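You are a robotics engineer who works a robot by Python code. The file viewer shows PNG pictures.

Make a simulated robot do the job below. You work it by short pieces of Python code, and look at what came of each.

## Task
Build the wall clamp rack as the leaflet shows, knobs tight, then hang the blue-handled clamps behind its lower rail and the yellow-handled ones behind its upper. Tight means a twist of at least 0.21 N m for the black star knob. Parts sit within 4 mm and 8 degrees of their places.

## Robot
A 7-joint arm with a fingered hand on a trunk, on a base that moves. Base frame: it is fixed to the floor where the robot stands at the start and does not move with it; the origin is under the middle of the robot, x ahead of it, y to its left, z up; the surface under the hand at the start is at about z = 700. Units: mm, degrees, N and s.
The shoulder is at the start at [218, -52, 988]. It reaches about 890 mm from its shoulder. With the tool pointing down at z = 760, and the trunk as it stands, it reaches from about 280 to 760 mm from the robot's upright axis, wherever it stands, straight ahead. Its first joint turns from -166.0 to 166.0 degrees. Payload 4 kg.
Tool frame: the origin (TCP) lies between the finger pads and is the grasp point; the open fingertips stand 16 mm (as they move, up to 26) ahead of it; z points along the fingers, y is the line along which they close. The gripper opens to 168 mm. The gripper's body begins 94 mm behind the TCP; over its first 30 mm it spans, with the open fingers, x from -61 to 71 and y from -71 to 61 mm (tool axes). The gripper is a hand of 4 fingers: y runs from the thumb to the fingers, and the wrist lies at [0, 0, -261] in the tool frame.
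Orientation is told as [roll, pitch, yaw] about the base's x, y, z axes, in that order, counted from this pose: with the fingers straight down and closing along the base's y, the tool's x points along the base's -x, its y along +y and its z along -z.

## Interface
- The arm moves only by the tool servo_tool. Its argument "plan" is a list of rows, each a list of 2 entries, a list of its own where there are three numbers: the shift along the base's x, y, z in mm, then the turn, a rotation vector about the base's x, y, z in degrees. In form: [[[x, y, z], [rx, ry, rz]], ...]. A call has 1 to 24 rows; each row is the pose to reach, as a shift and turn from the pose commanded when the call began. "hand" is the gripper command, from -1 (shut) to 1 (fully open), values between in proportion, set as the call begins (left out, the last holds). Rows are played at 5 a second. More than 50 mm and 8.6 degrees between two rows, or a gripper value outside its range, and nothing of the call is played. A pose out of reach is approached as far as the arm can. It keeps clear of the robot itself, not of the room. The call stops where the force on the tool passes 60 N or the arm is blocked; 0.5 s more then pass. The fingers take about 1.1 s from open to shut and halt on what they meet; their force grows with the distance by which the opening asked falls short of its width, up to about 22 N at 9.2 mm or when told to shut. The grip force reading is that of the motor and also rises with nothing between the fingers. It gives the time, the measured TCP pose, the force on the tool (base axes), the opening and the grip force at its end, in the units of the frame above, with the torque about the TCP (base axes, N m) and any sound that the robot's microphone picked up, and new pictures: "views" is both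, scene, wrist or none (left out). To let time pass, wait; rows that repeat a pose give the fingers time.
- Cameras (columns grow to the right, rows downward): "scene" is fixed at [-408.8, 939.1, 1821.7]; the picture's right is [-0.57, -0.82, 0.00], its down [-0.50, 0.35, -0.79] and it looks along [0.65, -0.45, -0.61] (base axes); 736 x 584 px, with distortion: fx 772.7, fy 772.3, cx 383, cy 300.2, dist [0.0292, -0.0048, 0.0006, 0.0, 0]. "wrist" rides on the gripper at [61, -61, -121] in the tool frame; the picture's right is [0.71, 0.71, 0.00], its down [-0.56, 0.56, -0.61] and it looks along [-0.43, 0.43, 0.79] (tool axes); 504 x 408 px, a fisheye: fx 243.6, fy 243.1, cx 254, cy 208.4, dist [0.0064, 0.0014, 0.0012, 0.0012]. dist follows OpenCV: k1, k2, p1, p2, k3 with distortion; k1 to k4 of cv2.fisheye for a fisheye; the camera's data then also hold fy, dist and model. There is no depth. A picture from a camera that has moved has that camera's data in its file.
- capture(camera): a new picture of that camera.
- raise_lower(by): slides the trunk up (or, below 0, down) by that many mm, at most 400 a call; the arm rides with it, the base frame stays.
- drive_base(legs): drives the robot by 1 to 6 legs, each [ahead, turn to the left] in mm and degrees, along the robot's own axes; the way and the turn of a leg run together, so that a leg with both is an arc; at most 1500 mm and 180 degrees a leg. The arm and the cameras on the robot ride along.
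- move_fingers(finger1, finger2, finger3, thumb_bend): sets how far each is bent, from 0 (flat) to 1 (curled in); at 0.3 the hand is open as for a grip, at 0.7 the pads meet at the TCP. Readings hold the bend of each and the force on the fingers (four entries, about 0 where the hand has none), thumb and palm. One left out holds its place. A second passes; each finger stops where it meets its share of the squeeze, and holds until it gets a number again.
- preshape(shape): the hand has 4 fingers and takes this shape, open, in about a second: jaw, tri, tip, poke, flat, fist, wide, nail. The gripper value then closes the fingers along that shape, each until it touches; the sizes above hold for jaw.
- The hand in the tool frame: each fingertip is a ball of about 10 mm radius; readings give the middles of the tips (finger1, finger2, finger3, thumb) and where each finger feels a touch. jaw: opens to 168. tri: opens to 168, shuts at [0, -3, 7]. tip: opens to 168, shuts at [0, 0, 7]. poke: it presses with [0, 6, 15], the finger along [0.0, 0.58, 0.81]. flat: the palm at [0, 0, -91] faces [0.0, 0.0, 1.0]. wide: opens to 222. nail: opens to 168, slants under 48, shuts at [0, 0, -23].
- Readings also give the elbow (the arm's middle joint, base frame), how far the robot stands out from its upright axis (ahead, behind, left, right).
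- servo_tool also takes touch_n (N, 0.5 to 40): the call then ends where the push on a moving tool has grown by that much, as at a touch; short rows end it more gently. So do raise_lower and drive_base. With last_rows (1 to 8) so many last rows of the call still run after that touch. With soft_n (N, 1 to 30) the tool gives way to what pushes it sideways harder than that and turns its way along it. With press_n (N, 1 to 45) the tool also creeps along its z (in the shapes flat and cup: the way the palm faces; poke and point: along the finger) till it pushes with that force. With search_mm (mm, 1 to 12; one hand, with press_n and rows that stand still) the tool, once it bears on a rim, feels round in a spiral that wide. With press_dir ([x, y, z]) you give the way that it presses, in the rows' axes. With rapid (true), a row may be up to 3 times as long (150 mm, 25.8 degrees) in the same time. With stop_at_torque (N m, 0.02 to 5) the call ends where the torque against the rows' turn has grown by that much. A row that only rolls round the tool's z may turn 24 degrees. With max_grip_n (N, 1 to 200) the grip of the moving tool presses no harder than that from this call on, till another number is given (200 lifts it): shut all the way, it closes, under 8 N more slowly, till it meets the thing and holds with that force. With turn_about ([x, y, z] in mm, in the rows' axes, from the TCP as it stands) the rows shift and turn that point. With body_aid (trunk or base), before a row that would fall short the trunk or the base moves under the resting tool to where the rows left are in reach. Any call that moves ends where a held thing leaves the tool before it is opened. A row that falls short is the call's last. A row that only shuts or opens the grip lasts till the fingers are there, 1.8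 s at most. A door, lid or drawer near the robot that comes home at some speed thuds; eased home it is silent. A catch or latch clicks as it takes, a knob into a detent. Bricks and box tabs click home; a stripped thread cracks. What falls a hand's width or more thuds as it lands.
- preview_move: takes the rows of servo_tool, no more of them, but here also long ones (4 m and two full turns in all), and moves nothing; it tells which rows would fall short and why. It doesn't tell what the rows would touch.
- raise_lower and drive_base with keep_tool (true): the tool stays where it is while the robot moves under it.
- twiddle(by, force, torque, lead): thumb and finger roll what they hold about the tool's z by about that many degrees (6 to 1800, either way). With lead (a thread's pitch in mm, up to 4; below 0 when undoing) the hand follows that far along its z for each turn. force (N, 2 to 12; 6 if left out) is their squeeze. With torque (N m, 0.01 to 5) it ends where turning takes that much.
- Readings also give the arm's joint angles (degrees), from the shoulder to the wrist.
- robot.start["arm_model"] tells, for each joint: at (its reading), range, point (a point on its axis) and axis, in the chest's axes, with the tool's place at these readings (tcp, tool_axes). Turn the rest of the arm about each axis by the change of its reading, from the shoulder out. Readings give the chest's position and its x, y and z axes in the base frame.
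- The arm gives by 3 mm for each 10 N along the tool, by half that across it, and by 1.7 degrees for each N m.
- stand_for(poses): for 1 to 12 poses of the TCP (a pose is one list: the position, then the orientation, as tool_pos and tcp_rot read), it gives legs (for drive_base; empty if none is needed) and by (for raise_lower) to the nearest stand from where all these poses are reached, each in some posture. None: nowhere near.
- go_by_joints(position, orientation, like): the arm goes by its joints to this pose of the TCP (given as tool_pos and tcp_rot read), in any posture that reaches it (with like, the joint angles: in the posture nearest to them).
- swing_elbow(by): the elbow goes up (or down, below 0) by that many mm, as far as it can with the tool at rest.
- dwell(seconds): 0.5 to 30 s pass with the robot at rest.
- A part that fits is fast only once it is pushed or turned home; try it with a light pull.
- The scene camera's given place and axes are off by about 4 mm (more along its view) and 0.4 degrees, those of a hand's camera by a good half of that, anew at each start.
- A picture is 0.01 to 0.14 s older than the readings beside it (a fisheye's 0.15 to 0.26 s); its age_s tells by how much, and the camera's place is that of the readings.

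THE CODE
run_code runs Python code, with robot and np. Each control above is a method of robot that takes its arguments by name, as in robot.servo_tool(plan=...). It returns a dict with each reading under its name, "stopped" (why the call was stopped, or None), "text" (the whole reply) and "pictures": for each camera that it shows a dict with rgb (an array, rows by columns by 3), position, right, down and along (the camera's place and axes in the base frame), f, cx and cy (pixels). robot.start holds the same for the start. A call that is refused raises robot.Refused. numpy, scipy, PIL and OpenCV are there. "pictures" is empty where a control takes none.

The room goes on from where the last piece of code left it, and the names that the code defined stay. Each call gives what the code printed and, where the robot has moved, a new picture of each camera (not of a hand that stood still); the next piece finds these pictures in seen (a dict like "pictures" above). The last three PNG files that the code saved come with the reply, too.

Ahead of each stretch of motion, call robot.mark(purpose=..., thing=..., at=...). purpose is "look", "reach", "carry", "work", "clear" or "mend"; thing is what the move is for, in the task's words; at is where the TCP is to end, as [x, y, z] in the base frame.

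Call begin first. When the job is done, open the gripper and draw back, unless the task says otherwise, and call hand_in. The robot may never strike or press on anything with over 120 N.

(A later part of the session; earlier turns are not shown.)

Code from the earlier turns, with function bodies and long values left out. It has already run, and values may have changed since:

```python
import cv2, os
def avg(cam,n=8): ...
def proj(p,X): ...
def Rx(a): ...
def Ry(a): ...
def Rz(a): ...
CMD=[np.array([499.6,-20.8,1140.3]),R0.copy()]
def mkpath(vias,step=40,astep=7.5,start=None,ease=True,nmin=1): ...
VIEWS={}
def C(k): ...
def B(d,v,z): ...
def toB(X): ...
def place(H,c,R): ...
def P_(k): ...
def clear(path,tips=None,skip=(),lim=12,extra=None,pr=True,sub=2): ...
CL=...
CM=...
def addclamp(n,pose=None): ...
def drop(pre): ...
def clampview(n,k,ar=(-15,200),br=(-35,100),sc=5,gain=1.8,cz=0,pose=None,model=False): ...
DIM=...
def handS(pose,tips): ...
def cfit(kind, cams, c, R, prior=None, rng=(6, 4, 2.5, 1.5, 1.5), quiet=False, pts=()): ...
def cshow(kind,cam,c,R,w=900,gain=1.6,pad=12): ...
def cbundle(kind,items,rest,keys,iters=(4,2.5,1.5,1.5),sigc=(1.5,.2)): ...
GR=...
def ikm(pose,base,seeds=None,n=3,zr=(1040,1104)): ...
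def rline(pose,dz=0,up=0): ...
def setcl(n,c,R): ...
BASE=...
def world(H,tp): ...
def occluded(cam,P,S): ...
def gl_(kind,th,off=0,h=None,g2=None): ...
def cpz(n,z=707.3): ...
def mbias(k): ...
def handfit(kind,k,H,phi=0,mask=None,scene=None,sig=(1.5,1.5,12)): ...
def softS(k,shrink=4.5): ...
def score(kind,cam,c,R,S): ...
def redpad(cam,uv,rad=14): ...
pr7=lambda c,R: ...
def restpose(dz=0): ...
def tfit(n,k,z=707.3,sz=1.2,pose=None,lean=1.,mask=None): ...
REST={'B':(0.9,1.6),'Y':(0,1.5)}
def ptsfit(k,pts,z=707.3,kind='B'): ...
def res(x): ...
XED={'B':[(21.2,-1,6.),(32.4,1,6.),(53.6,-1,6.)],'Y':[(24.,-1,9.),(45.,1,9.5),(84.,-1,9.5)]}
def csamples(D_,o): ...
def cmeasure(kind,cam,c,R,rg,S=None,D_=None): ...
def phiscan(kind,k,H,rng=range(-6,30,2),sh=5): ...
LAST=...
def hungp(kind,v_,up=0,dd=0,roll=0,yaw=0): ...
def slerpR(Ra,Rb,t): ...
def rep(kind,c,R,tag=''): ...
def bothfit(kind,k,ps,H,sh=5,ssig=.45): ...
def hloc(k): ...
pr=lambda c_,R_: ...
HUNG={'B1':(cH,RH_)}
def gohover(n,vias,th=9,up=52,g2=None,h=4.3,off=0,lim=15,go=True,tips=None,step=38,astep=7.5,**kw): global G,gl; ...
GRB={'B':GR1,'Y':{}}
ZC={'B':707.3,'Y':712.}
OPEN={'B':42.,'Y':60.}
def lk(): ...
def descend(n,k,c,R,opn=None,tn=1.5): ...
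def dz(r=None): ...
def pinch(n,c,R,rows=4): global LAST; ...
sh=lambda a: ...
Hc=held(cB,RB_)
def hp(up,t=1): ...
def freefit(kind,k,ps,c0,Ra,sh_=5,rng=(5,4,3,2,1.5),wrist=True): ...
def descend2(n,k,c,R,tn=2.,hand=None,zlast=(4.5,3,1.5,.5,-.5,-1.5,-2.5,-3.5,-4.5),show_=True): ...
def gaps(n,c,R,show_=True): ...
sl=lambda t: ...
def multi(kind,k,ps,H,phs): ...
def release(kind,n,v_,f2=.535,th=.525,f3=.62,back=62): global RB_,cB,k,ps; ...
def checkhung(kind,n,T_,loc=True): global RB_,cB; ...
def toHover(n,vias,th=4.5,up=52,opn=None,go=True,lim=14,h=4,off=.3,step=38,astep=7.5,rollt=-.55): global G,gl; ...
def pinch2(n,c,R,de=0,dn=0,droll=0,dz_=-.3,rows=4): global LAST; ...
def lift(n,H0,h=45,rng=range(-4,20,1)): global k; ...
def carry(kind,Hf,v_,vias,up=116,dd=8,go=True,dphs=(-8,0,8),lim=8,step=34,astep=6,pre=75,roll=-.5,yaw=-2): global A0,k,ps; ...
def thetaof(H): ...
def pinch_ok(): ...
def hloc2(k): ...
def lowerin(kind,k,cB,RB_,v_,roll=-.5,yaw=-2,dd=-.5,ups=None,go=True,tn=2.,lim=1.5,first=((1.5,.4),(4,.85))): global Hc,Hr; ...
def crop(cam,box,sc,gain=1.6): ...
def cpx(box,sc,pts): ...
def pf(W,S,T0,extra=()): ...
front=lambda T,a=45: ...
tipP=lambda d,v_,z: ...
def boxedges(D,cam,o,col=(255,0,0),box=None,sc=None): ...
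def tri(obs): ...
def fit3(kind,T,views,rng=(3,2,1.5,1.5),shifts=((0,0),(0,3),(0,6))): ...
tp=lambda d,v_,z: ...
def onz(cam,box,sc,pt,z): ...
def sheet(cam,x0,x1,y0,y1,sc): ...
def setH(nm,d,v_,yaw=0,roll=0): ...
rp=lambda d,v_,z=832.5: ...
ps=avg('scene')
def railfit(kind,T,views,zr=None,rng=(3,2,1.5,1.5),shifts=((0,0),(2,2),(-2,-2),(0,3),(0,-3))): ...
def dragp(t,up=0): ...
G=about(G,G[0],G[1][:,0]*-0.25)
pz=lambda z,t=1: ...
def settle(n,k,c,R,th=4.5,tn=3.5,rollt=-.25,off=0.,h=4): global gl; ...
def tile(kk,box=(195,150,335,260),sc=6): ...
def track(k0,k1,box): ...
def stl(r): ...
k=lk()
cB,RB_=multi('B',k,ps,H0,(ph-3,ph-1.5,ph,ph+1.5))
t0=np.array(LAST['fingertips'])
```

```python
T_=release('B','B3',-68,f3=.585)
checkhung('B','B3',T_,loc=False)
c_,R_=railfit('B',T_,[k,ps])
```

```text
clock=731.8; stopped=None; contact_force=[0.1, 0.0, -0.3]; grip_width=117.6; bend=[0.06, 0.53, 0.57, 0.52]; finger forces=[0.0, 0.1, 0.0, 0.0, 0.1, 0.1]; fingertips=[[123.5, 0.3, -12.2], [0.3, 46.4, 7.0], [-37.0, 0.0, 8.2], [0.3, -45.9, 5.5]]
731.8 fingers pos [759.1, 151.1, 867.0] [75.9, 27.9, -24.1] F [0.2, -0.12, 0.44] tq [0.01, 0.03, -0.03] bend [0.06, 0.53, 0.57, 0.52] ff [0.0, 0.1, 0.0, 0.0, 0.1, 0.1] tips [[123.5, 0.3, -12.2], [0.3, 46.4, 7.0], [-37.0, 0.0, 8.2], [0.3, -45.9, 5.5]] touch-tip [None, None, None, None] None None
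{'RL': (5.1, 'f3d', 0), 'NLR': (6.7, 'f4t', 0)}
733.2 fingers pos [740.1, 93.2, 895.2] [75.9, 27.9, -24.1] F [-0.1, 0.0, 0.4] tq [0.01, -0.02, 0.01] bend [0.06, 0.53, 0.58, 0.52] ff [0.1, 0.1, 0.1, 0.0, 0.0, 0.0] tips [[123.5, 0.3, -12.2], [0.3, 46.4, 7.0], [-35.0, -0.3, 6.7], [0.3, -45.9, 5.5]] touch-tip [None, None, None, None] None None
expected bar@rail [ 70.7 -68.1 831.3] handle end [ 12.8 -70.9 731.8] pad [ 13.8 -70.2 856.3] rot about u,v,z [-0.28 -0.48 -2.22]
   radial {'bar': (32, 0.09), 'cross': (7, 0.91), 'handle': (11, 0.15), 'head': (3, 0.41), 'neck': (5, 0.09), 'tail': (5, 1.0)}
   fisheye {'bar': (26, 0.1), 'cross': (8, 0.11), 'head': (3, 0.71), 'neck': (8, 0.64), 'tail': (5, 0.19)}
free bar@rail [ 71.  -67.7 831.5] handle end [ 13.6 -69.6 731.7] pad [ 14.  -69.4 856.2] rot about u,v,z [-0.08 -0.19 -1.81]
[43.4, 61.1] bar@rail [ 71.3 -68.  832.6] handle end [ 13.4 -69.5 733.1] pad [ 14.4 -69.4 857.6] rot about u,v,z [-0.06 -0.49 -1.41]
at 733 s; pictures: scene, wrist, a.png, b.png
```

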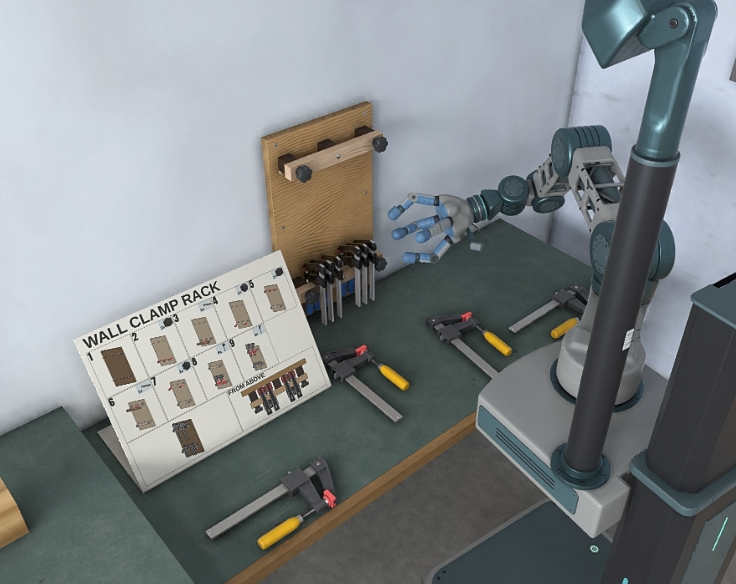

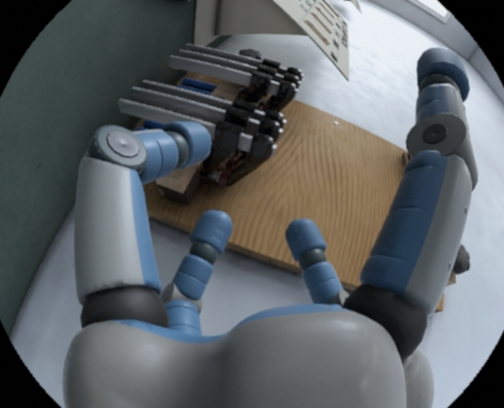

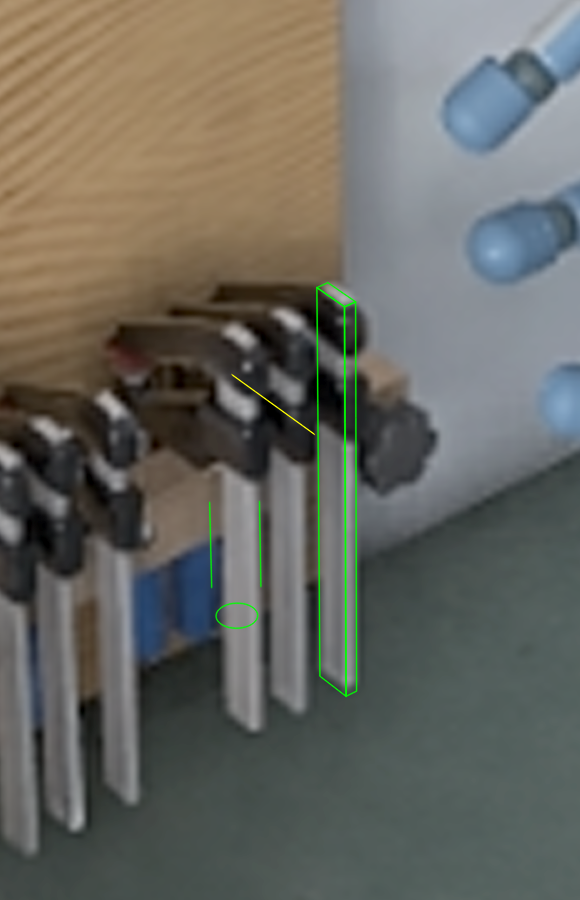

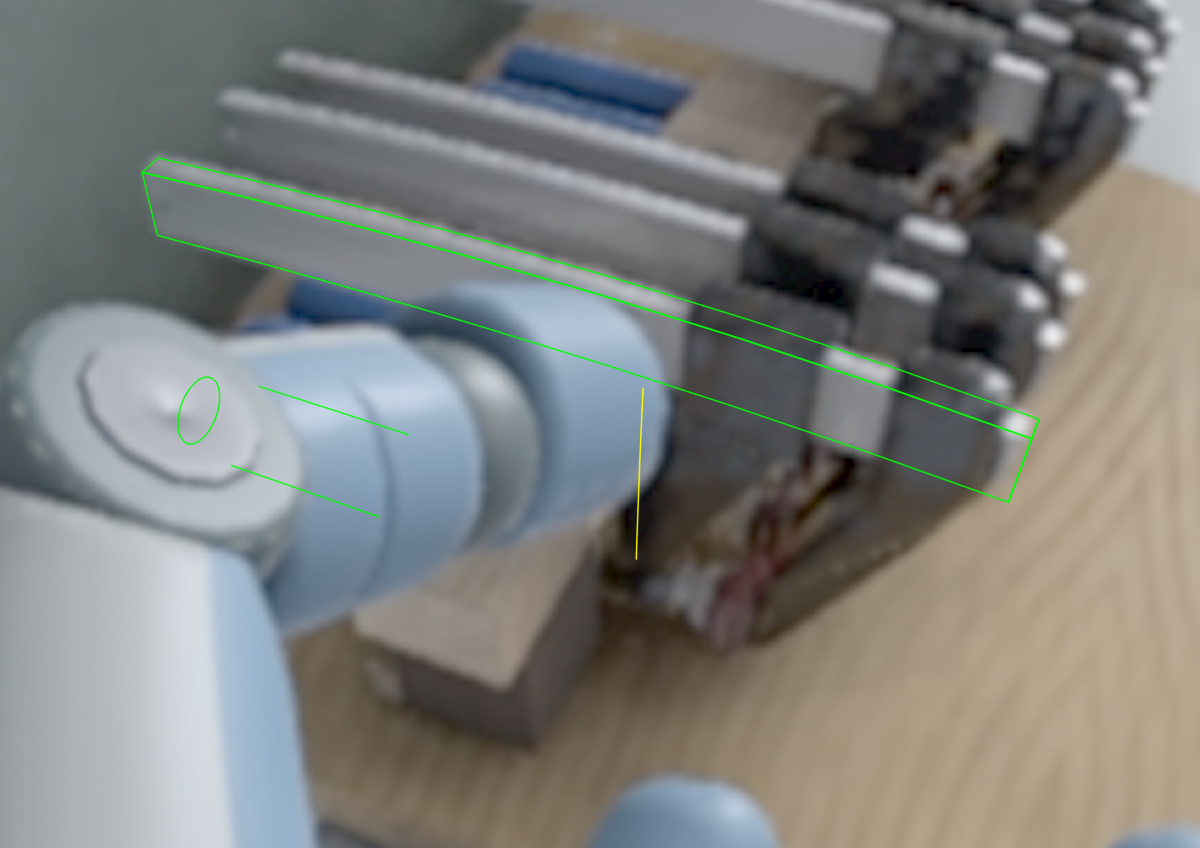

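```python
HUNG['B3']=(c_,R_); drop('B3'); addclamp('B3',HUNG['B3'])
for n_ in ('B4','B5','B6','B2','B1'):
    try:
        print(n_,end=' '); railfit('B',HUNG[n_],[k,ps])
    except Exception as e: print(n_,e)
print(DIM); print(XED)
for kk,o in CM['Y'].items(): print(kk,o[0],[np.round(x,1).tolist() if hasattr(x,'shape') else x for x in o[1:]] if o[0]!='b' else (o[1].round(1).tolist(),round(float(np.degrees(np.arctan2(o[2][1,0],o[2][0,0]))),1),np.round(o[3],1).tolist()))
for kk,o in CM['B'].items(): print(kk,o[0],[np.round(x,1).tolist() if hasattr(x,'shape') else x for x in o[1:]] if o[0]!='b' else (o[1].round(1).tolist(),round(float(np.degrees(np.arctan2(o[2][1,0],o[2][0,0]))),1),np.round(o[3],1).tolist()))
```

```text
B4 [44.6, 70.2] bar@rail [ 71.6 -47.3 833.2] handle end [ 13.8 -51.8 733.7] pad [ 15.  -53.1 858.2] rot about u,v,z [ 0.61 -0.51 -5.57]
B5 [51.0, 68.2] bar@rail [ 69.4 -28.3 833.7] handle end [ 12.5 -28.2 733.6] pad [ 12.3 -28.9 858.1] rot about u,v,z [ 0.34  0.12 -0.49]
B6 [52.6, 67.2] bar@rail [ 72.7  26.7 832.7] handle end [ 14.4  26.6 733.4] pad [ 15.9  25.6 857.9] rot about u,v,z [ 0.43 -0.69 -0.84]
B2 [48.9, 65.1] bar@rail [ 72.7  50.9 833.4] handle end [ 14.2  47.  734.2] pad [ 16.2  46.3 858.7] rot about u,v,z [ 0.35 -0.88 -4.39]
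B1 [53.3, 71.2] bar@rail [ 69.1  68.1 833.3] handle end [ 12.3  67.4 733.1] pad [ 11.9  67.3 857.6] rot about u,v,z [ 0.05  0.17 -0.76]
{'B': {'L': 160.2, 'w': 14.4, 't': 4.6, 'hb': 57.1, 'hr': 8.6, 'h0': 115.0, 'h1': 152.0, 'he': 164.5, 'er': 7.3, 'a0': 66.0, 'sr': 4.3, 's0': 68.0, 's1': 88.0}, 'Y': {'L': 243.0, 'w': 20.0, 't': 6.0, 'hb': 72.0, 'hr': 11.5, 'h0': 125.0, 'h1': 178.0, 'he': 187.0, 'er': 9.5, 'a0': 92.0, 'sr': 4.8, 's0': 80.0, 's1': 96.0}}
{'B': [(21.2, -1, 6.0), (32.4, 1, 6.0), (53.6, -1, 6.0)], 'Y': [(24.0, -1, 9.0), (45.0, 1, 9.5), (84.0, -1, 9.5)]}
bar b ([121.5, 0.0, 0.0], 0.0, [243.0, 20.0, 6.0])
fj b ([13.0, -1.0, 0.0], 90.0, [28.0, 26.0, 18.0])
fj2 b ([25.0, 43.0, 0.0], 71.6, [69.6, 19.0, 18.0])
pad b ([39.0, 69.5, 0.0], 90.0, [29.0, 14.0, 26.0])
col b ([65.5, -1.0, 0.0], 90.0, [36.0, 41.0, 22.0])
arm b ([61.5, 40.0, 0.0], 88.8, [46.0, 23.0, 14.0])
boss b ([63.0, 72.0, 0.0], 90.0, [18.0, 24.0, 18.0])
pin c [[65.0, -19.0, 0.0], [65.0, -22.0, 0.0], 3]
screw c [[75.0, 72.0, 0.0], [104.0, 72.0, 0.0], 4.5]
handle c [[118.0, 72.0, 0.0], [176.0, 72.0, 0.0], 11.5]
bar b ([79.0, 0.0, 0.0], 0.0, [158.0, 14.4, 4.6])
fj b ([11.0, -0.8, 0.0], 0.0, [17.0, 21.5, 12.0])
fj2 b ([21.6, 33.5, 0.0], 61.3, [55.9, 9.0, 12.0])
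pad b ([38.5, 57.0, 0.0], 0.0, [9.0, 20.0, 17.0])
col b ([40.5, -0.2, 0.0], 0.0, [22.0, 22.5, 12.0])
arm b ([52.2, 30.5, 0.0], 0.0, [20.5, 39.0, 11.0])
boss b ([57.0, 57.0, 0.0], 0.0, [14.0, 14.0, 14.0])
screw c [[64.0, 57.0, 0.0], [92.0, 57.0, 0.0], 4.3]
handle c [[102.0, 57.0, 0.0], [154.0, 57.0, 0.0], 8.9]
at 733 s; pictures: none, as the robot has not moved
```

```python
print(REST,CL,ZC)
cand=[]
for kk in VIEWS:
    if not(isinstance(kk,str) and kk.startswith('w')): continue
    try: idx=int(kk[1:])
    except: continue
    if idx<100: continue
    cam=C(kk)
    for n_ in('Y1','Y2','Y3','Y4'):
        c0,Rc=cpz(n_,711.)
        pts=c0+np.array([[0,0,0],[45,0,0],[87,-19,0],[40,70,0],[70,70,0],[186,70,0],[243,0,0]])@Rc.T
        uv=proj(cam,pts); o=Rc.T@(cam['position']-c0)
        ins=(uv[:,0]>2)&(uv[:,0]<502)&(uv[:,1]>2)&(uv[:,1]<406)&(((pts-cam['position'])@cam['along'])>0)
        S=handS(P_(kk),VIEWS[kk]['tips']); occ=occluded(cam,pts,S)
        vis=ins&~occ
        dist_=np.linalg.norm(o-[45,25,0])
        if vis[:5].sum()>=4 and dist_<330: cand.append((round(dist_),kk,n_,o.round().tolist(),vis.astype(int).tolist()))
for x_ in sorted(cand): print(x_)
```

```text
{'B': (0.9, 1.6), 'Y': (0, 1.5)} {'Y1': [649.0, 76.0, 181.3], 'Y2': [676, 342, 186], 'Y3': [543, -291, 96.3], 'Y4': [np.float64(424.8845390203295), np.float64(488.89331765547445), np.float64(95.51350565624824)], 'B1': [659.7959154194816, 101.60375158304431, -59.54955797402307], 'B2': [709.7320243009825, -96.89073925592098, -70.53683379495187], 'B3': [678.5992368915257, -308.44257388337854, 91.95870150902101], 'B4': [651.1362969860447, 180.462920088446, 171.6061366297586], 'B5': [528.622369839446, 466.55891729254927, -170.2182489026944], 'B6': [464.98432176998864, 732.2816082172294, -94.27139040836714]}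 {'B': 707.3, 'Y': 712.0}
(166, 'w151', 'Y2', [142.0, 54.0, 132.0], [1, 1, 0, 1, 1, 1, 0])
(202, 'w126', 'Y4', [209.0, 43.0, 118.0], [1, 1, 1, 1, 0, 0, 1])
(204, 'w100', 'Y1', [53.0, 38.0, 204.0], [1, 1, 1, 1, 1, 0, 0])
(204, 'w101', 'Y1', [53.0, 38.0, 204.0], [1, 1, 1, 1, 1, 0, 0])
(204, 'w128', 'Y4', [209.0, 33.0, 121.0], [0, 1, 1, 1, 1, 0, 1])
(205, 'w127', 'Y4', [209.0, 34.0, 122.0], [0, 1, 1, 1, 1, 0, 1])
(233, 'w129', 'Y4', [209.0, 33.0, 166.0], [1, 1, 1, 1, 1, 0, 1])
(233, 'w130', 'Y4', [209.0, 33.0, 166.0], [1, 1, 1, 1, 1, 0, 1])
(233, 'w131', 'Y4', [209.0, 33.0, 166.0], [1, 1, 1, 1, 1, 0, 1])
(248, 'w149', 'Y2', [38.0, 80.0, 242.0], [1, 1, 0, 1, 1, 1, 0])
(276, 'w105', 'Y2', [76.0, 196.0, 214.0], [1, 1, 0, 1, 1, 0, 0])
at 733 s; pictures: none, as the robot has not moved
```

```python
YP={}
ims=[]
for n_,kk in(('Y2','w151'),('Y1','w100'),('Y4','w129'),('Y2','w149'),('Y2','w156'),('Y2','w158')):
    try:
        c_,R_=tfit(n_,kk,z=711.,sz=.6,mask=softS(kk,3)); YP[n_,kk]=(c_,R_)
        ims.append(clampview(n_,kk,(-20,130),(-35,95),6,2.0,9,pose=(c_,R_)))
    except Exception as e: print(n_,kk,e)
cv2.imwrite('a.png',np.hstack(ims[:2])[...,::-1]); cv2.imwrite('b.png',np.hstack(ims[2:4])[...,::-1]); cv2.imwrite('c.png',np.hstack(ims[4:6])[...,::-1])
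```

```text
fisheye {'bar': (2, 0.39), 'cross': (3, 0.3), 'handle': (9, 0.06), 'hend': (3, 0.01), 'neck': (3, 0.13)}
Y2 w151 [677.98 343.11 709.99] -173.6 [-0.    1.04]
   fisheye {'bar': (15, 0.4), 'cross': (8, 1.1), 'neck': (6, 0.2)}
Y1 w100 [647.38  74.28 711.17] 179.2 [-0.06  1.48]
   fisheye {'bar': (31, 0.39), 'cross': (9, 0.4), 'neck': (4, 0.15), 'tail': (5, 0.09)}
Y4 w129 [424.23 490.2  712.21] 95.1 [-0.47  1.34]
   fisheye {'bar': (3, 0.48), 'cross': (8, 0.15), 'handle': (9, 0.09), 'neck': (6, 0.25)}
Y2 w149 [673.13 343.95 710.96] -174.5 [0.05 1.65]
   fisheye {'handle': (9, 0.13), 'hend': (3, 0.32)}
Y2 w156 [679.35 345.   710.99] -173.3 [-0.01  1.44]
   fisheye {'handle': (11, 0.31), 'hend': (3, 0.27)}
Y2 w158 [682.32 335.92 710.91] -176.3 [-0.06  1.22]
at 733 s; pictures: a.png, b.png, c.png
```

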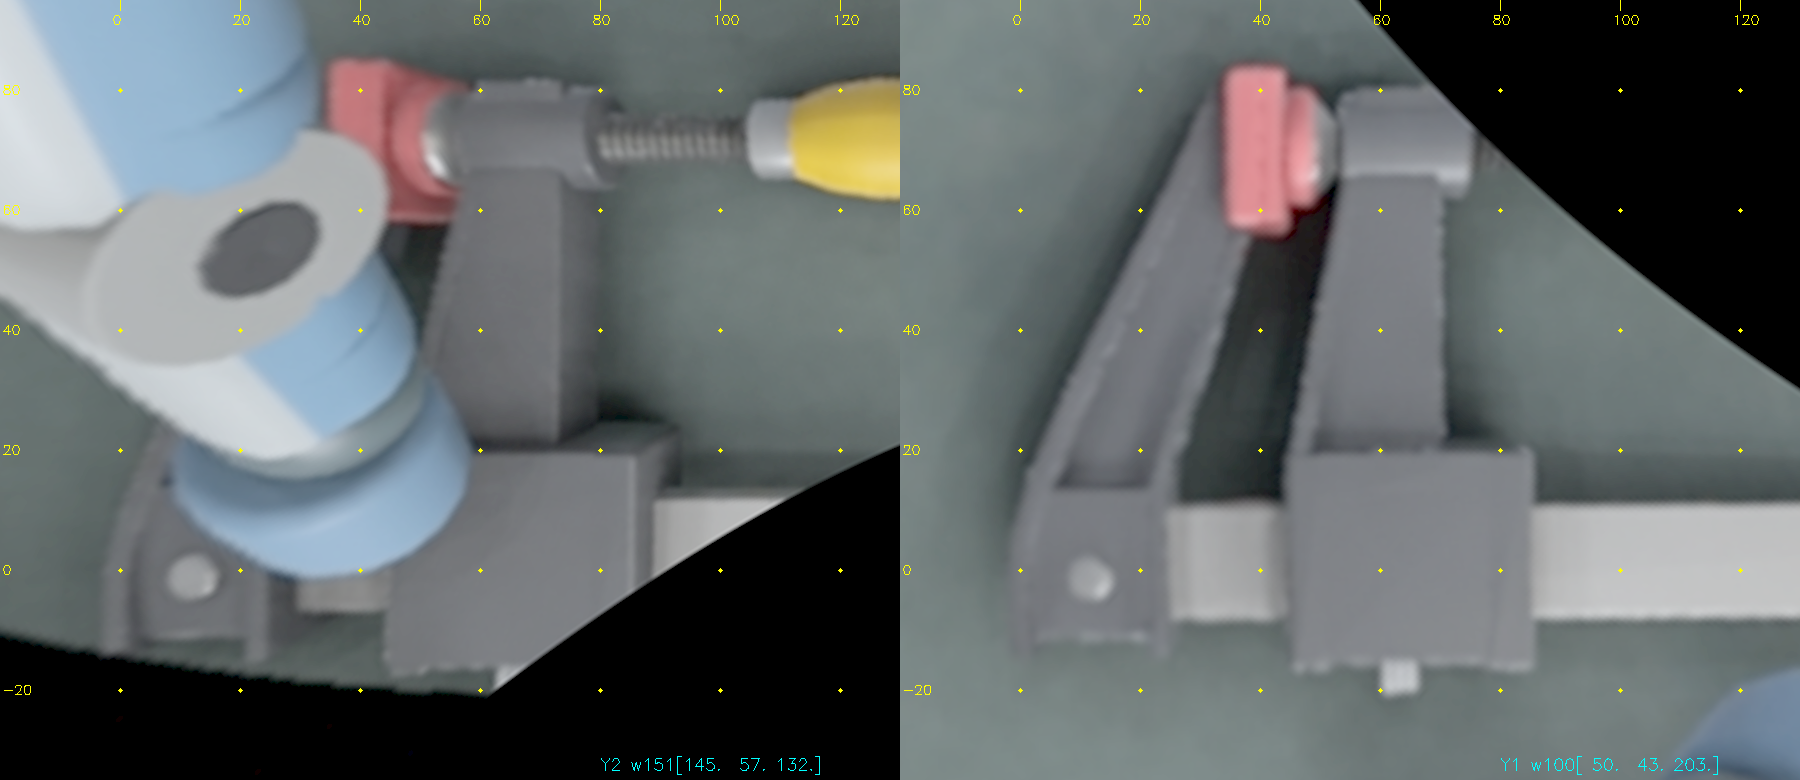

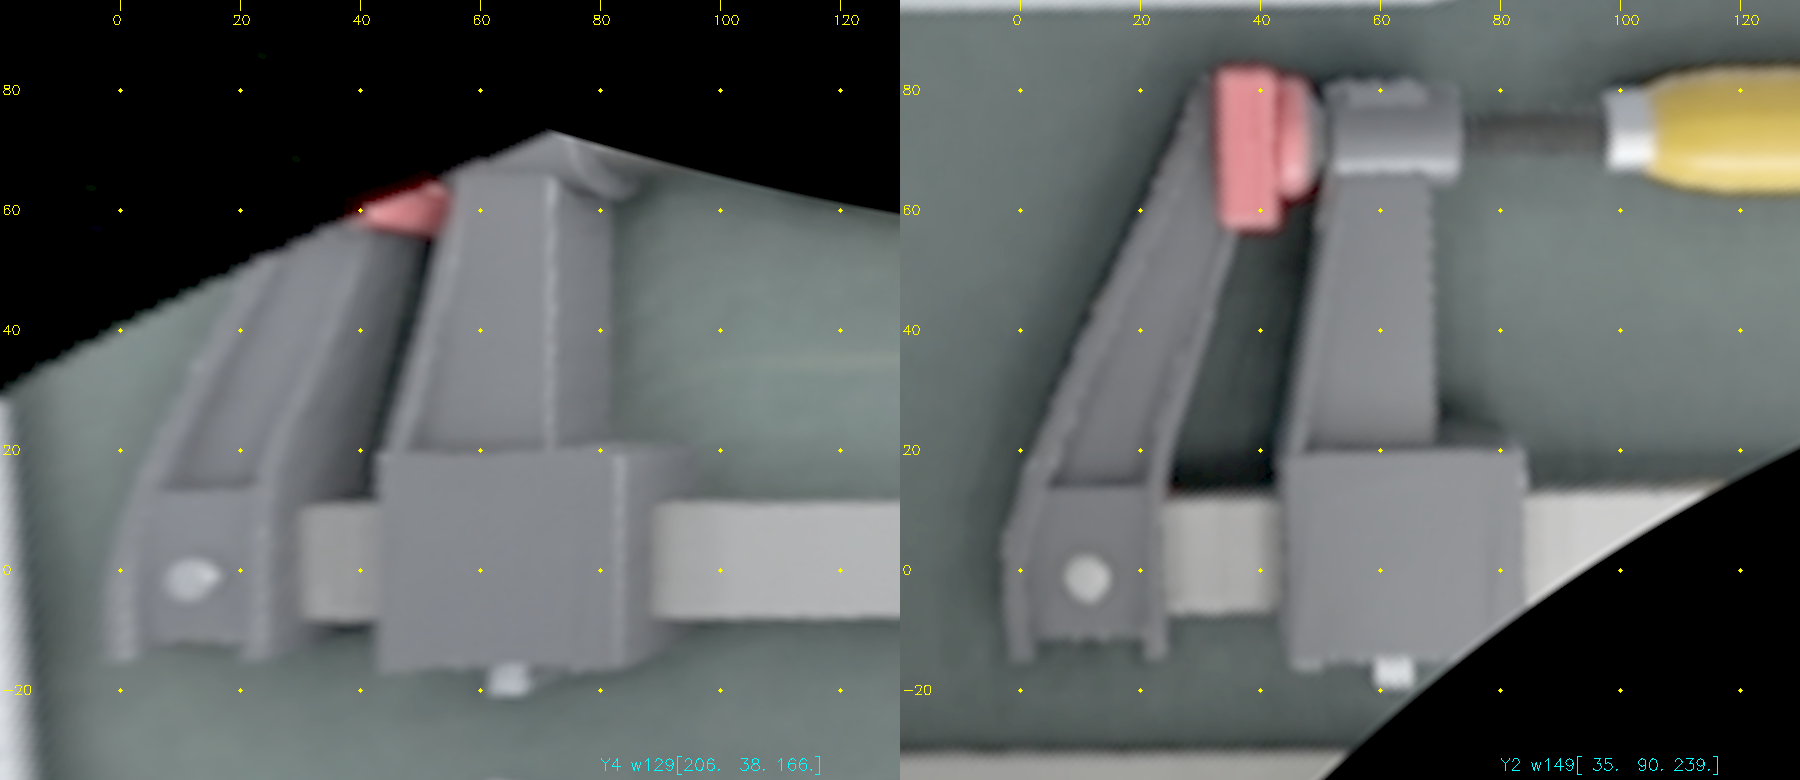

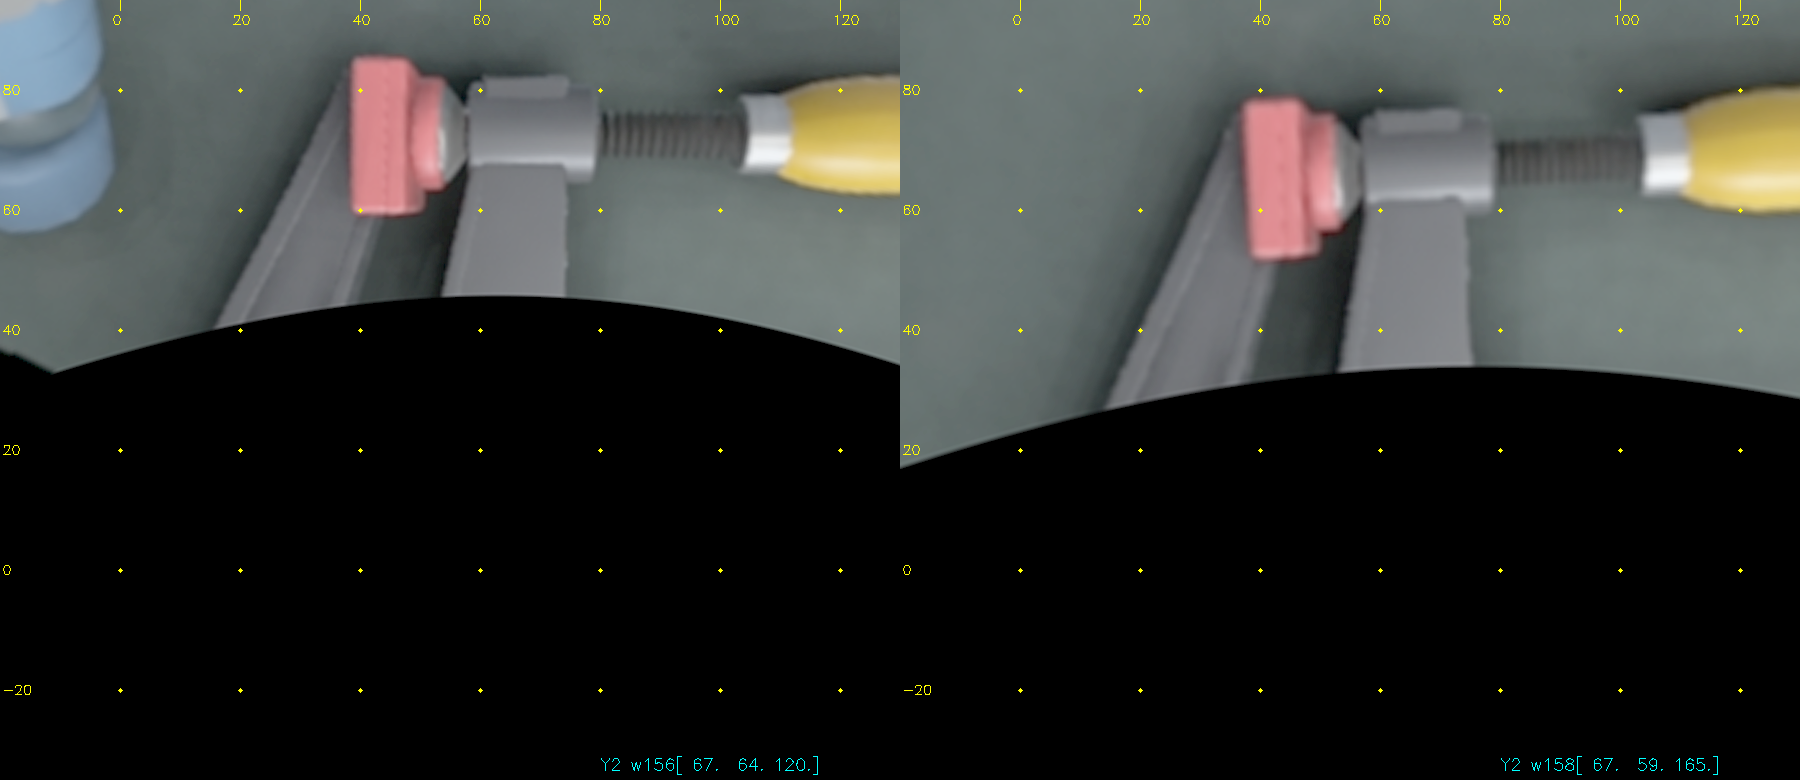

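```python
ps=avg('scene')
items=[]
for kk in VIEWS:
    if not(isinstance(kk,str) and kk.startswith('w') and kk[1:].isdigit()) or int(kk[1:])<104: continue
    cam=C(kk); S=softS(kk,3)
    for n_ in('Y2','Y3','Y4','Y1'):
        if n_=='Y1' and int(kk[1:])<149: continue
        c0,Rc=cpz(n_,711.); o=Rc.T@(cam['position']-c0)
        if np.linalg.norm(o-[100,25,0])>300: continue
        L,q,nn,lb,ok=cmeasure('Y',cam,c0,Rc,4,S)
        if len(L)>=18: items.append((n_,kk)); print(n_,kk,o.round(),{str(a):int((lb==a).sum()) for a in np.unique(lb)})
```

```text
Y4 w124 [164.  22. 169.] {'bar': 32, 'cross': 9, 'neck': 6, 'tail': 5}
Y4 w125 [168.  24. 117.] {'bar': 32, 'cross': 7, 'neck': 2, 'tail': 3}
Y4 w126 [209.  43. 118.] {'bar': 32, 'cross': 3, 'neck': 4, 'tail': 5}
Y4 w127 [209.  34. 122.] {'bar': 32, 'cross': 3, 'neck': 4, 'tail': 5}
Y4 w128 [209.  33. 121.] {'bar': 32, 'cross': 4, 'neck': 4, 'tail': 5}
Y4 w129 [209.  33. 166.] {'bar': 32, 'cross': 9, 'neck': 4, 'tail': 5}
Y4 w130 [209.  33. 166.] {'bar': 32, 'cross': 9, 'neck': 6, 'tail': 5}
Y4 w131 [209.  33. 166.] {'bar': 32, 'cross': 9, 'neck': 6, 'tail': 5}
Y2 w143 [ 59.  17. 257.] {'bar': 24, 'cross': 8, 'neck': 6}
Y2 w144 [ 33.  34. 262.] {'bar': 18, 'cross': 9, 'neck': 6}
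Y2 w145 [ 43.  30. 261.] {'bar': 20, 'cross': 9, 'neck': 6}
Y2 w146 [ 41.  32. 260.] {'bar': 20, 'cross': 8, 'neck': 6}
Y2 w147 [ 26.  33. 245.] {'bar': 14, 'cross': 9, 'neck': 6}
Y2 w148 [ 38.  11. 245.] {'bar': 20, 'cross': 9, 'neck': 6}
Y2 w149 [ 38.  80. 242.] {'bar': 1, 'cross': 9, 'handle': 17, 'neck': 6}
Y2 w150 [136.  58. 176.] {'bar': 2, 'cross': 2, 'handle': 9, 'hend': 3, 'neck': 6}
Y1 w150 [  98. -196.  176.] {'bar': 12, 'cross': 7, 'neck': 3, 'tail': 5}
Y2 w151 [142.  54. 132.] {'bar': 2, 'cross': 5, 'handle': 11, 'neck': 3}
Y2 w152 [ 84.  60. 132.] {'handle': 18, 'hend': 3}
Y2 w153 [ 84.  60. 132.] {'handle': 18, 'hend': 3}
Y2 w154 [ 72.  59. 126.] {'handle': 18, 'hend': 3}
Y2 w155 [ 63.  59. 122.] {'handle': 18, 'hend': 3}
Y2 w156 [ 63.  59. 122.] {'handle': 18, 'hend': 3}
Y2 w157 [ 63.  60. 166.] {'handle': 18, 'hend': 3}
Y1 w157 [  25. -201.  166.] {'bar': 9, 'cross': 7, 'neck': 6, 'tail': 1}
Y2 w158 [ 64.  60. 166.] {'handle': 18, 'hend': 3}
Y1 w158 [  25. -201.  166.] {'bar': 8, 'cross': 3, 'handle': 2, 'neck': 5, 'tail': 2}
Y2 w159 [ 64.  60. 166.] {'handle': 18, 'hend': 3}
Y1 w159 [  26. -201.  166.] {'bar': 8, 'cross': 4, 'handle': 2, 'neck': 6, 'tail': 2}
Y3 w164 [   6. -226.  122.] {'bar': 13, 'tail': 5}
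at 733 s; pictures: none, as the robot has not moved
```

```python
its=[('Y4','w124'),('Y4','w125'),('Y4','w126'),('Y4','w128'),('Y4','w129'),('Y4','w131'),('Y2','w143'),('Y2','w145'),('Y2','w147'),('Y2','w148'),('Y2','w149'),('Y2','w150'),('Y2','w151'),('Y2','w152'),('Y2','w155'),('Y2','w157')]
Dk,rest,pl,cams_=cbundle('Y',its,(711.,0,1.0),['L','w','t','hb','hr','he','er','sr'],iters=(4,3,2,1.5,1.5))
def cpY(p,rs): return np.array([p[0],p[1],rs[0]]),Rz(p[2])@Ry(rs[1])@Rx(rs[2])
ims=[]
for n_,kk in(('Y4','w124'),('Y4','w125'),('Y2','w143'),('Y2','w149')):
    pz=cpY(pl[n_],rest); cam=cams_[kk]; VIEWS['_t']={**VIEWS[kk]}
    A,Bm=np.meshgrid(np.arange(-20,260,1/3.4),np.arange(95,-35,-1/3.4)); P=pz[0]+np.stack([A.ravel(),Bm.ravel(),np.full(A.size,3.)],1)@pz[1].T
    uv=proj(cam,P).astype(np.float32); im=cv2.remap(cam['rgb'],uv[:,0].reshape(A.shape),uv[:,1].reshape(A.shape),cv2.INTER_CUBIC); im=(255*(im/255.)**.55).astype(np.uint8).copy()
    for a in range(0,260,20):
        cv2.putText(im,str(a),(int((a+20)*3.4)-8,14),0,.4,(255,255,0),1)
        for b in range(-20,95,10): cv2.circle(im,(int((a+20)*3.4),int((95-b)*3.4)),1,(255,0,0),-1)
    ims.append(im)
del VIEWS['_t']
cv2.imwrite('a.png',np.vstack([np.hstack(ims[:2]),np.hstack(ims[2:])])[...,::-1])
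```

```text
{'L': (np.float64(243.0), np.float64(0.9)), 'w': (np.float64(19.2), np.float64(0.1)), 't': (np.float64(3.5), np.float64(0.3)), 'hb': (np.float64(72.3), np.float64(0.4)), 'hr': (np.float64(10.5), np.float64(0.1)), 'he': (np.float64(183.4), np.float64(0.9)), 'er': (np.float64(10.1), np.float64(1.8)), 'sr': (np.float64(4.8), np.float64(3.0))} [713.87   0.94  -0.09] [0.56 0.22 0.96] {'Y2': [674.9, 341.8, 186.2], 'Y4': [423.9, 490.6, 95.2]} 0.0929884836167444
[('Y4', 'w124', 52), ('Y4', 'w125', 43), ('Y4', 'w126', 45), ('Y4', 'w128', 47), ('Y4', 'w129', 50), ('Y4', 'w131', 50), ('Y2', 'w143', 38), ('Y2', 'w145', 33), ('Y2', 'w147', 29), ('Y2', 'w148', 35), ('Y2', 'w149', 25), ('Y2', 'w150', 36), ('Y2', 'w151', 29), ('Y2', 'w152', 21), ('Y2', 'w155', 21), ('Y2', 'w157', 21)]
at 733 s; pictures: a.png
```

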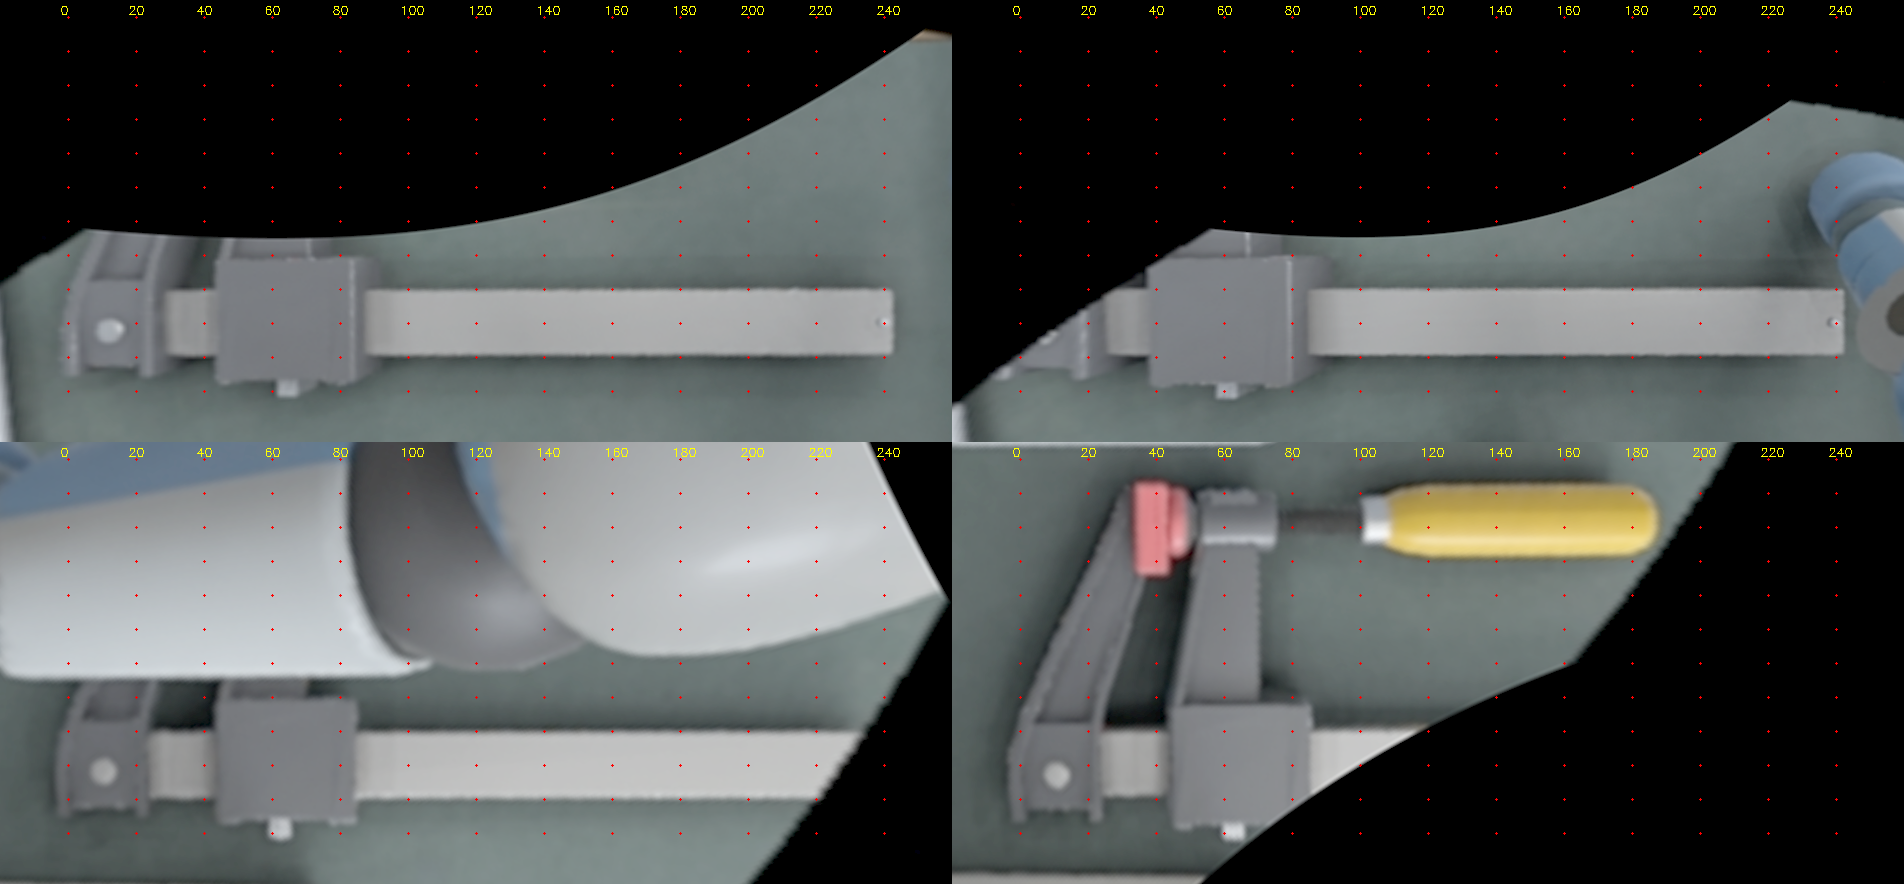

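```python
DIM['Y'].update(L=243.,w=19.2,t=5.,hb=72.4,hr=10.5,h0=125.,h1=175.,he=185.5,er=7.5,a0=92.,sr=4.8,s0=80.,s1=96.)
XED['Y']=[(24.,-1,9.),(44.3,1,10.),(85.,-1,10.)]
def bx(a0,a1,b0,b1,t): return ('b',np.array([(a0+a1)/2,(b0+b1)/2,0.]),np.eye(3),np.array([a1-a0,b1-b0,t],float))
def bl(p0,p1,w,t):
    p0,p1=np.array(p0,float),np.array(p1,float); d=p1-p0; return ('b',np.r_[(p0+p1)/2,0],Rz(np.degrees(np.arctan2(d[1],d[0]))),np.array([np.linalg.norm(d),w,t],float))
CM['Y']={'bar':bx(0,243,-9.6,9.6,5.5),'fj':bx(-1.5,24.5,-14,15,18),'fj2':bl((8,12.5),(36.5,72),16,18),'pad':bx(34,50,57,84,20),'col':bx(44,85,-16,19.5,20.6),'arm':bx(48,70,19.5,66,15),'boss':bx(53,75,64,81,17),
 'pin':('c',np.array([63,-17,0.]),np.array([63,-19,0.]),3),'screw':('c',np.array([75,72.4,0.]),np.array([104,72.4,0.]),5),'handle':('c',np.array([116,72.4,0.]),np.array([176,72.4,0.]),10.6)}
GR['Y'].update(lo=np.array([92.9,-17.8]),hi=np.array([4.6,43.6]),h=0.,ar=70.,dc=86.); GRB['Y']={}; ZC['Y']=711.; REST['Y']=(0,0.3); OPEN['Y']=62.
CL['Y2']=[674.9,341.8,186.2]; CL['Y4']=[423.9,490.6,95.2]
for n_ in('Y1','Y2','Y3','Y4'): drop(n_); addclamp(n_,cpz(n_,711.))
def HY(th):
    g0=gl_('Y',th,0,h=0); return (-g0[1].T@g0[0],g0[1].T)
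def tY(f3r=None,r=53.7,f1=(123.3,0,-12.6)): return np.array([f1,[0,r,7],[-f3r[0],0,f3r[1]] if f3r else [-124,0,-13],[0,-r,7]],float)
for th in (20,30,40,50,60,75,90):
    Hx=HY(th); out=[]
    for f3 in(None,(28,9)):
        o={}
        for v_ in(62.3,32.3,-32.3,-62.3):
            P=[place(Hx,*hungp('Y',v_,up,dd,0,0)) for up,dd in((125,4),(80,4),(40,3),(15,1),(0,0))]
            for a,b in clear(P,tY(f3),lim=12,pr=False).items():
                if a not in o or b[0]<o[a][0]: o[a]=(b[0],b[1],v_)
        out.append(o)
    print(th,'open',out[0],'\n   curled',out[1])
    print('   ik',[ikm(place(Hx,*hungp('Y',v_,up,0,0,0)),BASE)[0] for v_ in(62.3,-62.3) for up in(125,0)])
```

```text
20 open {'wall': (-9.0, 'f3t', 62.3), 'board': (-20.0, 'f3d', 62.3), 'studUM': (-6.0, 'f3d', 62.3), 'SU2': (-12.6, 'f3d', 62.3), 'RU': (-15.0, 'f3p', 62.3), 'NUR': (-0.7, 'palm', 32.3), 'SU1': (-12.6, 'f3d', -32.3), 'studUR': (-6.0, 'f3d', -32.3)} 
   curled {'SU2': (2.6, 'f3k', 62.3), 'RU': (-9.3, 'f3k', 62.3), 'studUM': (1.2, 'f3d', 62.3), 'NUR': (-2.3, 'f3d', -62.3), 'SU1': (2.6, 'f3k', -32.3), 'studUR': (1.2, 'f3d', -32.3)}
   ik [3, 10, -25, -11]
30 open {'wall': (1.1, 'f3t', 62.3), 'board': (-16.9, 'f3t', 62.3), 'SU2': (-5.5, 'f3d', 62.3), 'studUM': (4.1, 'f3d', 62.3), 'RU': (-13.9, 'f3d', 62.3), 'SU1': (-5.6, 'f3d', -32.3), 'NUR': (5.0, 'f3p', 32.3), 'studUR': (4.1, 'f3d', -32.3)} 
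   curled {'RU': (-4.3, 'f3d', 62.3), 'studUM': (7.4, 'f3d', 32.3), 'SU2': (10.9, 'f3d', 32.3), 'NUR': (-2.4, 'f3d', -62.3), 'studUR': (6.4, 'f3d', -62.3), 'SU1': (10.9, 'f3d', -62.3)}
   ik [13, 20, -4, -112]
40 open {'board': (-4.3, 'f3t', 62.3), 'SU2': (8.9, 'f3d', 62.3), 'RU': (-15.7, 'f3d', 62.3), 'SU1': (1.4, 'f3d', 32.3), 'NUR': (5.8, 'f3k', 32.3), 'studUR': (11.9, 'f3d', 32.3)} 
   curled {'RU': (-1.4, 'f3d', 62.3), 'studUM': (11.0, 'f3d', 32.3), 'NUR': (-1.7, 'f3d', -62.3), 'studUR': (8.9, 'f3d', -62.3)}
   ik [31, 32, 10, 19]
50 open {'RU': (-13.9, 'f3d', 62.3), 'board': (10.2, 'f3t', 62.3), 'SU1': (-5.9, 'f3d', 32.3), 'studUR': (3.9, 'f3d', 32.3), 'NUR': (4.0, 'f3d', 32.3)} 
   curled {'RU': (1.3, 'f3t', 62.3), 'NUR': (-0.3, 'f3d', -62.3), 'studUR': (10.9, 'f3d', -62.3)}
   ik [29, 41, 26, 34]
60 open {'RU': (-14.3, 'f3t', 62.3), 'SU1': (-5.3, 'f3t', 32.3), 'NUR': (0.5, 'f3d', 32.3), 'studUR': (-0.3, 'f3t', 32.3)} 
   curled {'RU': (4.7, 'f3t', 62.3), 'NUR': (1.4, 'f3d', -62.3)}
   ik [59, 40, 42, 43]
75 open {'RU': (7.5, 'f3t', 62.3), 'NUR': (2.2, 'f3t', 32.3)} 
   curled {'RU': (11.0, 'f3t', 62.3), 'NUR': (4.6, 'f3t', -62.3)}
   ik [56, 31, 54, 39]
90 open {} 
   curled {'NUR': (8.7, 'f3t', -62.3)}
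   ik [48, 37, 51, 32]
at 733 s; pictures: none, as the robot has not moved
```

```python
for hi_ in((4.6,43.6),(-.4,33.6),(-2.7,28.6),(-4.9,23.6)):
    GR['Y']['hi']=np.array(hi_); e_=GR['Y']['hi']-GR['Y']['lo']; rr=np.linalg.norm(e_)/2
    print(hi_,round(np.degrees(np.arctan2(e_[1],e_[0])),1),round(rr,1))
    for th,f3 in((35,(38,12.5)),(42,(30,10)),(50,(24,7.5)),(58,(21,6.5)),(70,(21,6.5))):
        Hx=HY(th); o={}
        for v_ in(62.3,32.3,-32.3,-62.3):
            P=[place(Hx,*hungp('Y',v_,up,dd,0,0)) for up,dd in((125,4),(80,4),(40,3),(15,1),(0,0))]
            for a,b in clear(P,tY(f3,rr),lim=14,pr=False).items():
                if a not in o or b[0]<o[a][0]: o[a]=(b[0],b[1],v_)
        print('  ',th,o,[ikm(place(Hx,*hungp('Y',v_,up,0,0,0)),BASE)[0] for v_ in(62.3,-62.3) for up in(125,0)])
```

```text
(4.6, 43.6) 145.2 53.8
   35 {'RU': (-8.5, 'f3d', 62.3), 'studUM': (3.1, 'f3d', 32.3), 'SU2': (3.4, 'f3t', 32.3), 'NUR': (-2.4, 'f3d', -62.3), 'studUR': (2.9, 'f3d', -62.3), 'SU1': (3.4, 'f3t', -62.3)} [24, 28, 3, 14]
   42 {'RU': (-2.5, 'f3t', 62.3), 'studUM': (9.8, 'f3d', 32.3), 'SU2': (12.8, 'f3t', 32.3), 'NUR': (-1.8, 'f3d', -62.3), 'studUR': (8.4, 'f3d', -62.3), 'SU1': (12.8, 'f3t', -62.3)} [29, 38, 14, 23]
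   50 {'RU': (4.7, 'f3t', 62.3), 'NUR': (1.4, 'f3d', -62.3), 'studUR': (13.5, 'f3d', -62.3)} [47, 38, 26, 33]
   58 {'RU': (9.5, 'f3t', 62.3), 'NUR': (4.5, 'f3d', -62.3)} [55, 42, 37, 36]
   70 {'RU': (13.4, 'f3t', 62.3), 'NUR': (7.5, 'f3d', -62.3)} [55, 33, 58, 29]
(-0.4, 33.6) 151.1 53.3
   35 {'RU': (-3.1, 'f3d', 62.3), 'SU2': (8.1, 'f3t', 32.3), 'studUM': (8.4, 'f3d', 32.3), 'NUR': (-0.3, 'f3d', -62.3), 'studUR': (8.0, 'f3d', -62.3), 'SU1': (8.1, 'f3t', -62.3)} [27, 27, 6, 14]
   42 {'RU': (3.0, 'f3t', 62.3), 'NUR': (1.3, 'f3d', -62.3), 'studUR': (12.6, 'f3d', -62.3)} [36, 39, 18, 14]
   50 {'RU': (10.2, 'f3t', 62.3), 'NUR': (4.7, 'f3d', -62.3)} [43, 38, 28, 33]
   58 {'NUR': (7.8, 'f3d', -62.3)} [43, 41, 39, 33]
   70 {'NUR': (11.0, 'f3d', -62.3)} [46, 32, 53, 41]
(-2.7, 28.6) 154.1 53.1
   35 {'RU': (-0.5, 'f3d', 62.3), 'studUM': (11.2, 'f3d', 32.3), 'SU2': (10.8, 'f3t', 32.3), 'NUR': (1.1, 'f3d', -62.3), 'studUR': (10.5, 'f3d', -62.3), 'SU1': (10.8, 'f3t', -62.3)} [25, 21, 9, 14]
   42 {'RU': (5.8, 'f3t', 62.3), 'NUR': (3.0, 'f3d', -62.3)} [28, 38, 17, 20]
   50 {'RU': (13.0, 'f3t', 62.3), 'NUR': (6.5, 'f3d', -62.3)} [46, 35, 30, 36]
   58 {'NUR': (9.7, 'f3d', -62.3)} [49, 39, 44, 34]
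   70 {'NUR': (12.8, 'f3t', -62.3)} [45, 30, 50, 38]
(-4.9, 23.6) 157.1 53.1
   35 {'RU': (2.2, 'f3d', 62.3), 'SU2': (13.7, 'f3t', 32.3), 'NUR': (2.7, 'f3d', -62.3), 'studUR': (13.0, 'f3d', -62.3), 'SU1': (13.7, 'f3t', -62.3)} [26, 29, 10, 9]
   42 {'RU': (8.7, 'f3t', 62.3), 'NUR': (4.9, 'f3d', -62.3)} [38, 38, 20, 22]
   50 {'NUR': (8.3, 'f3d', -62.3)} [32, 34, 30, 35]
   58 {'NUR': (11.5, 'f3d', -62.3)} [40, 16, 42, 28]
   70 {} [43, 17, 46, 28]
at 733 s; pictures: none, as the robot has not moved
```

```python
GR['Y']['hi']=np.array([-2.7,28.6])
ps=avg('scene')
pr_=lambda c,R:np.r_[((c+R@np.array([80.,0,0]))[2]-711)/.3,np.degrees(R[2,0])/.2,np.degrees(R[2,1])/.3]
for n_ in('Y1','Y2','Y3','Y4'):
    c_,R_=cfit('Y',[(C(ps),None,.5,.5)],*cpz(n_,711.),pr_,rng=(5,4,3,2.5)); print(n_,c_.round(1),np.degrees(np.arctan2(R_[1,0],R_[0,0])).round(1),CL[n_])
    if n_=='Y1': setcl(n_,c_,R_); cv2.imwrite('a.png',cshow('Y',C(ps),c_,R_,900,1.3,pad=20).im[...,::-1])
vias=[(B(160,-135,900),.3)]
path=toHover('Y1',vias,th=1.,rollt=-.1,off=0,h=0,up=55,go=False)
print([toB(p_[0]).round(0).tolist() for p_ in path]); print(ikm(G,BASE))
```

```text
radial {'bar': (28, 0.12), 'cross': (9, 0.14), 'handle': (18, 0.03), 'hend': (3, 0.37), 'neck': (6, 0.55)}
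Y1 [647.4  74.7 710.9] -179.7 [649.0, 76.0, 181.3]
   radial {'bar': (32, 0.09), 'cross': (9, 0.48), 'handle': (18, 0.03), 'hend': (3, 0.24), 'neck': (6, 0.12), 'tail': (5, 0.61)}
Y2 [678.4 338.5 710.5] -173.7 [674.9, 341.8, 186.2]
   radial {'bar': (32, 0.23), 'cross': (9, 0.35), 'handle': (18, 0.08), 'hend': (3, 0.06), 'neck': (6, 0.15), 'tail': (5, 0.35)}
Y3 [ 545.  -294.3  710.6] 96.7 [543, -291, 96.3]
   radial {'bar': (32, 0.32), 'cross': (9, 0.2), 'handle': (18, 0.12), 'hend': (3, 0.55), 'neck': (6, 0.22), 'tail': (2, 1.36)}
Y4 [425.4 489.  710.7] 95.3 [423.9, 490.6, 95.2]
16 rows [   0.1   -1.  -115.6] 
 half {} 
 open {} 
 as is {}
down {}
every row is in reach
[[103.0, -133.0, 896.0], [121.0, -133.0, 898.0], [137.0, -134.0, 900.0], [152.0, -135.0, 900.0], [163.0, -135.0, 900.0], [174.0, -136.0, 897.0], [184.0, -136.0, 892.0], [194.0, -137.0, 883.0], [203.0, -138.0, 872.0], [211.0, -138.0, 859.0], [219.0, -139.0, 843.0], [225.0, -139.0, 825.0], [230.0, -140.0, 806.0], [234.0, -140.0, 784.0], [235.0, -141.0, 773.0], [235.0, -141.0, 773.0]]
(33, array([-46.65,  69.58,  50.18, 113.98,   1.04,  15.78,   2.44]))
at 733 s; pictures: scene, wrist, a.png
```

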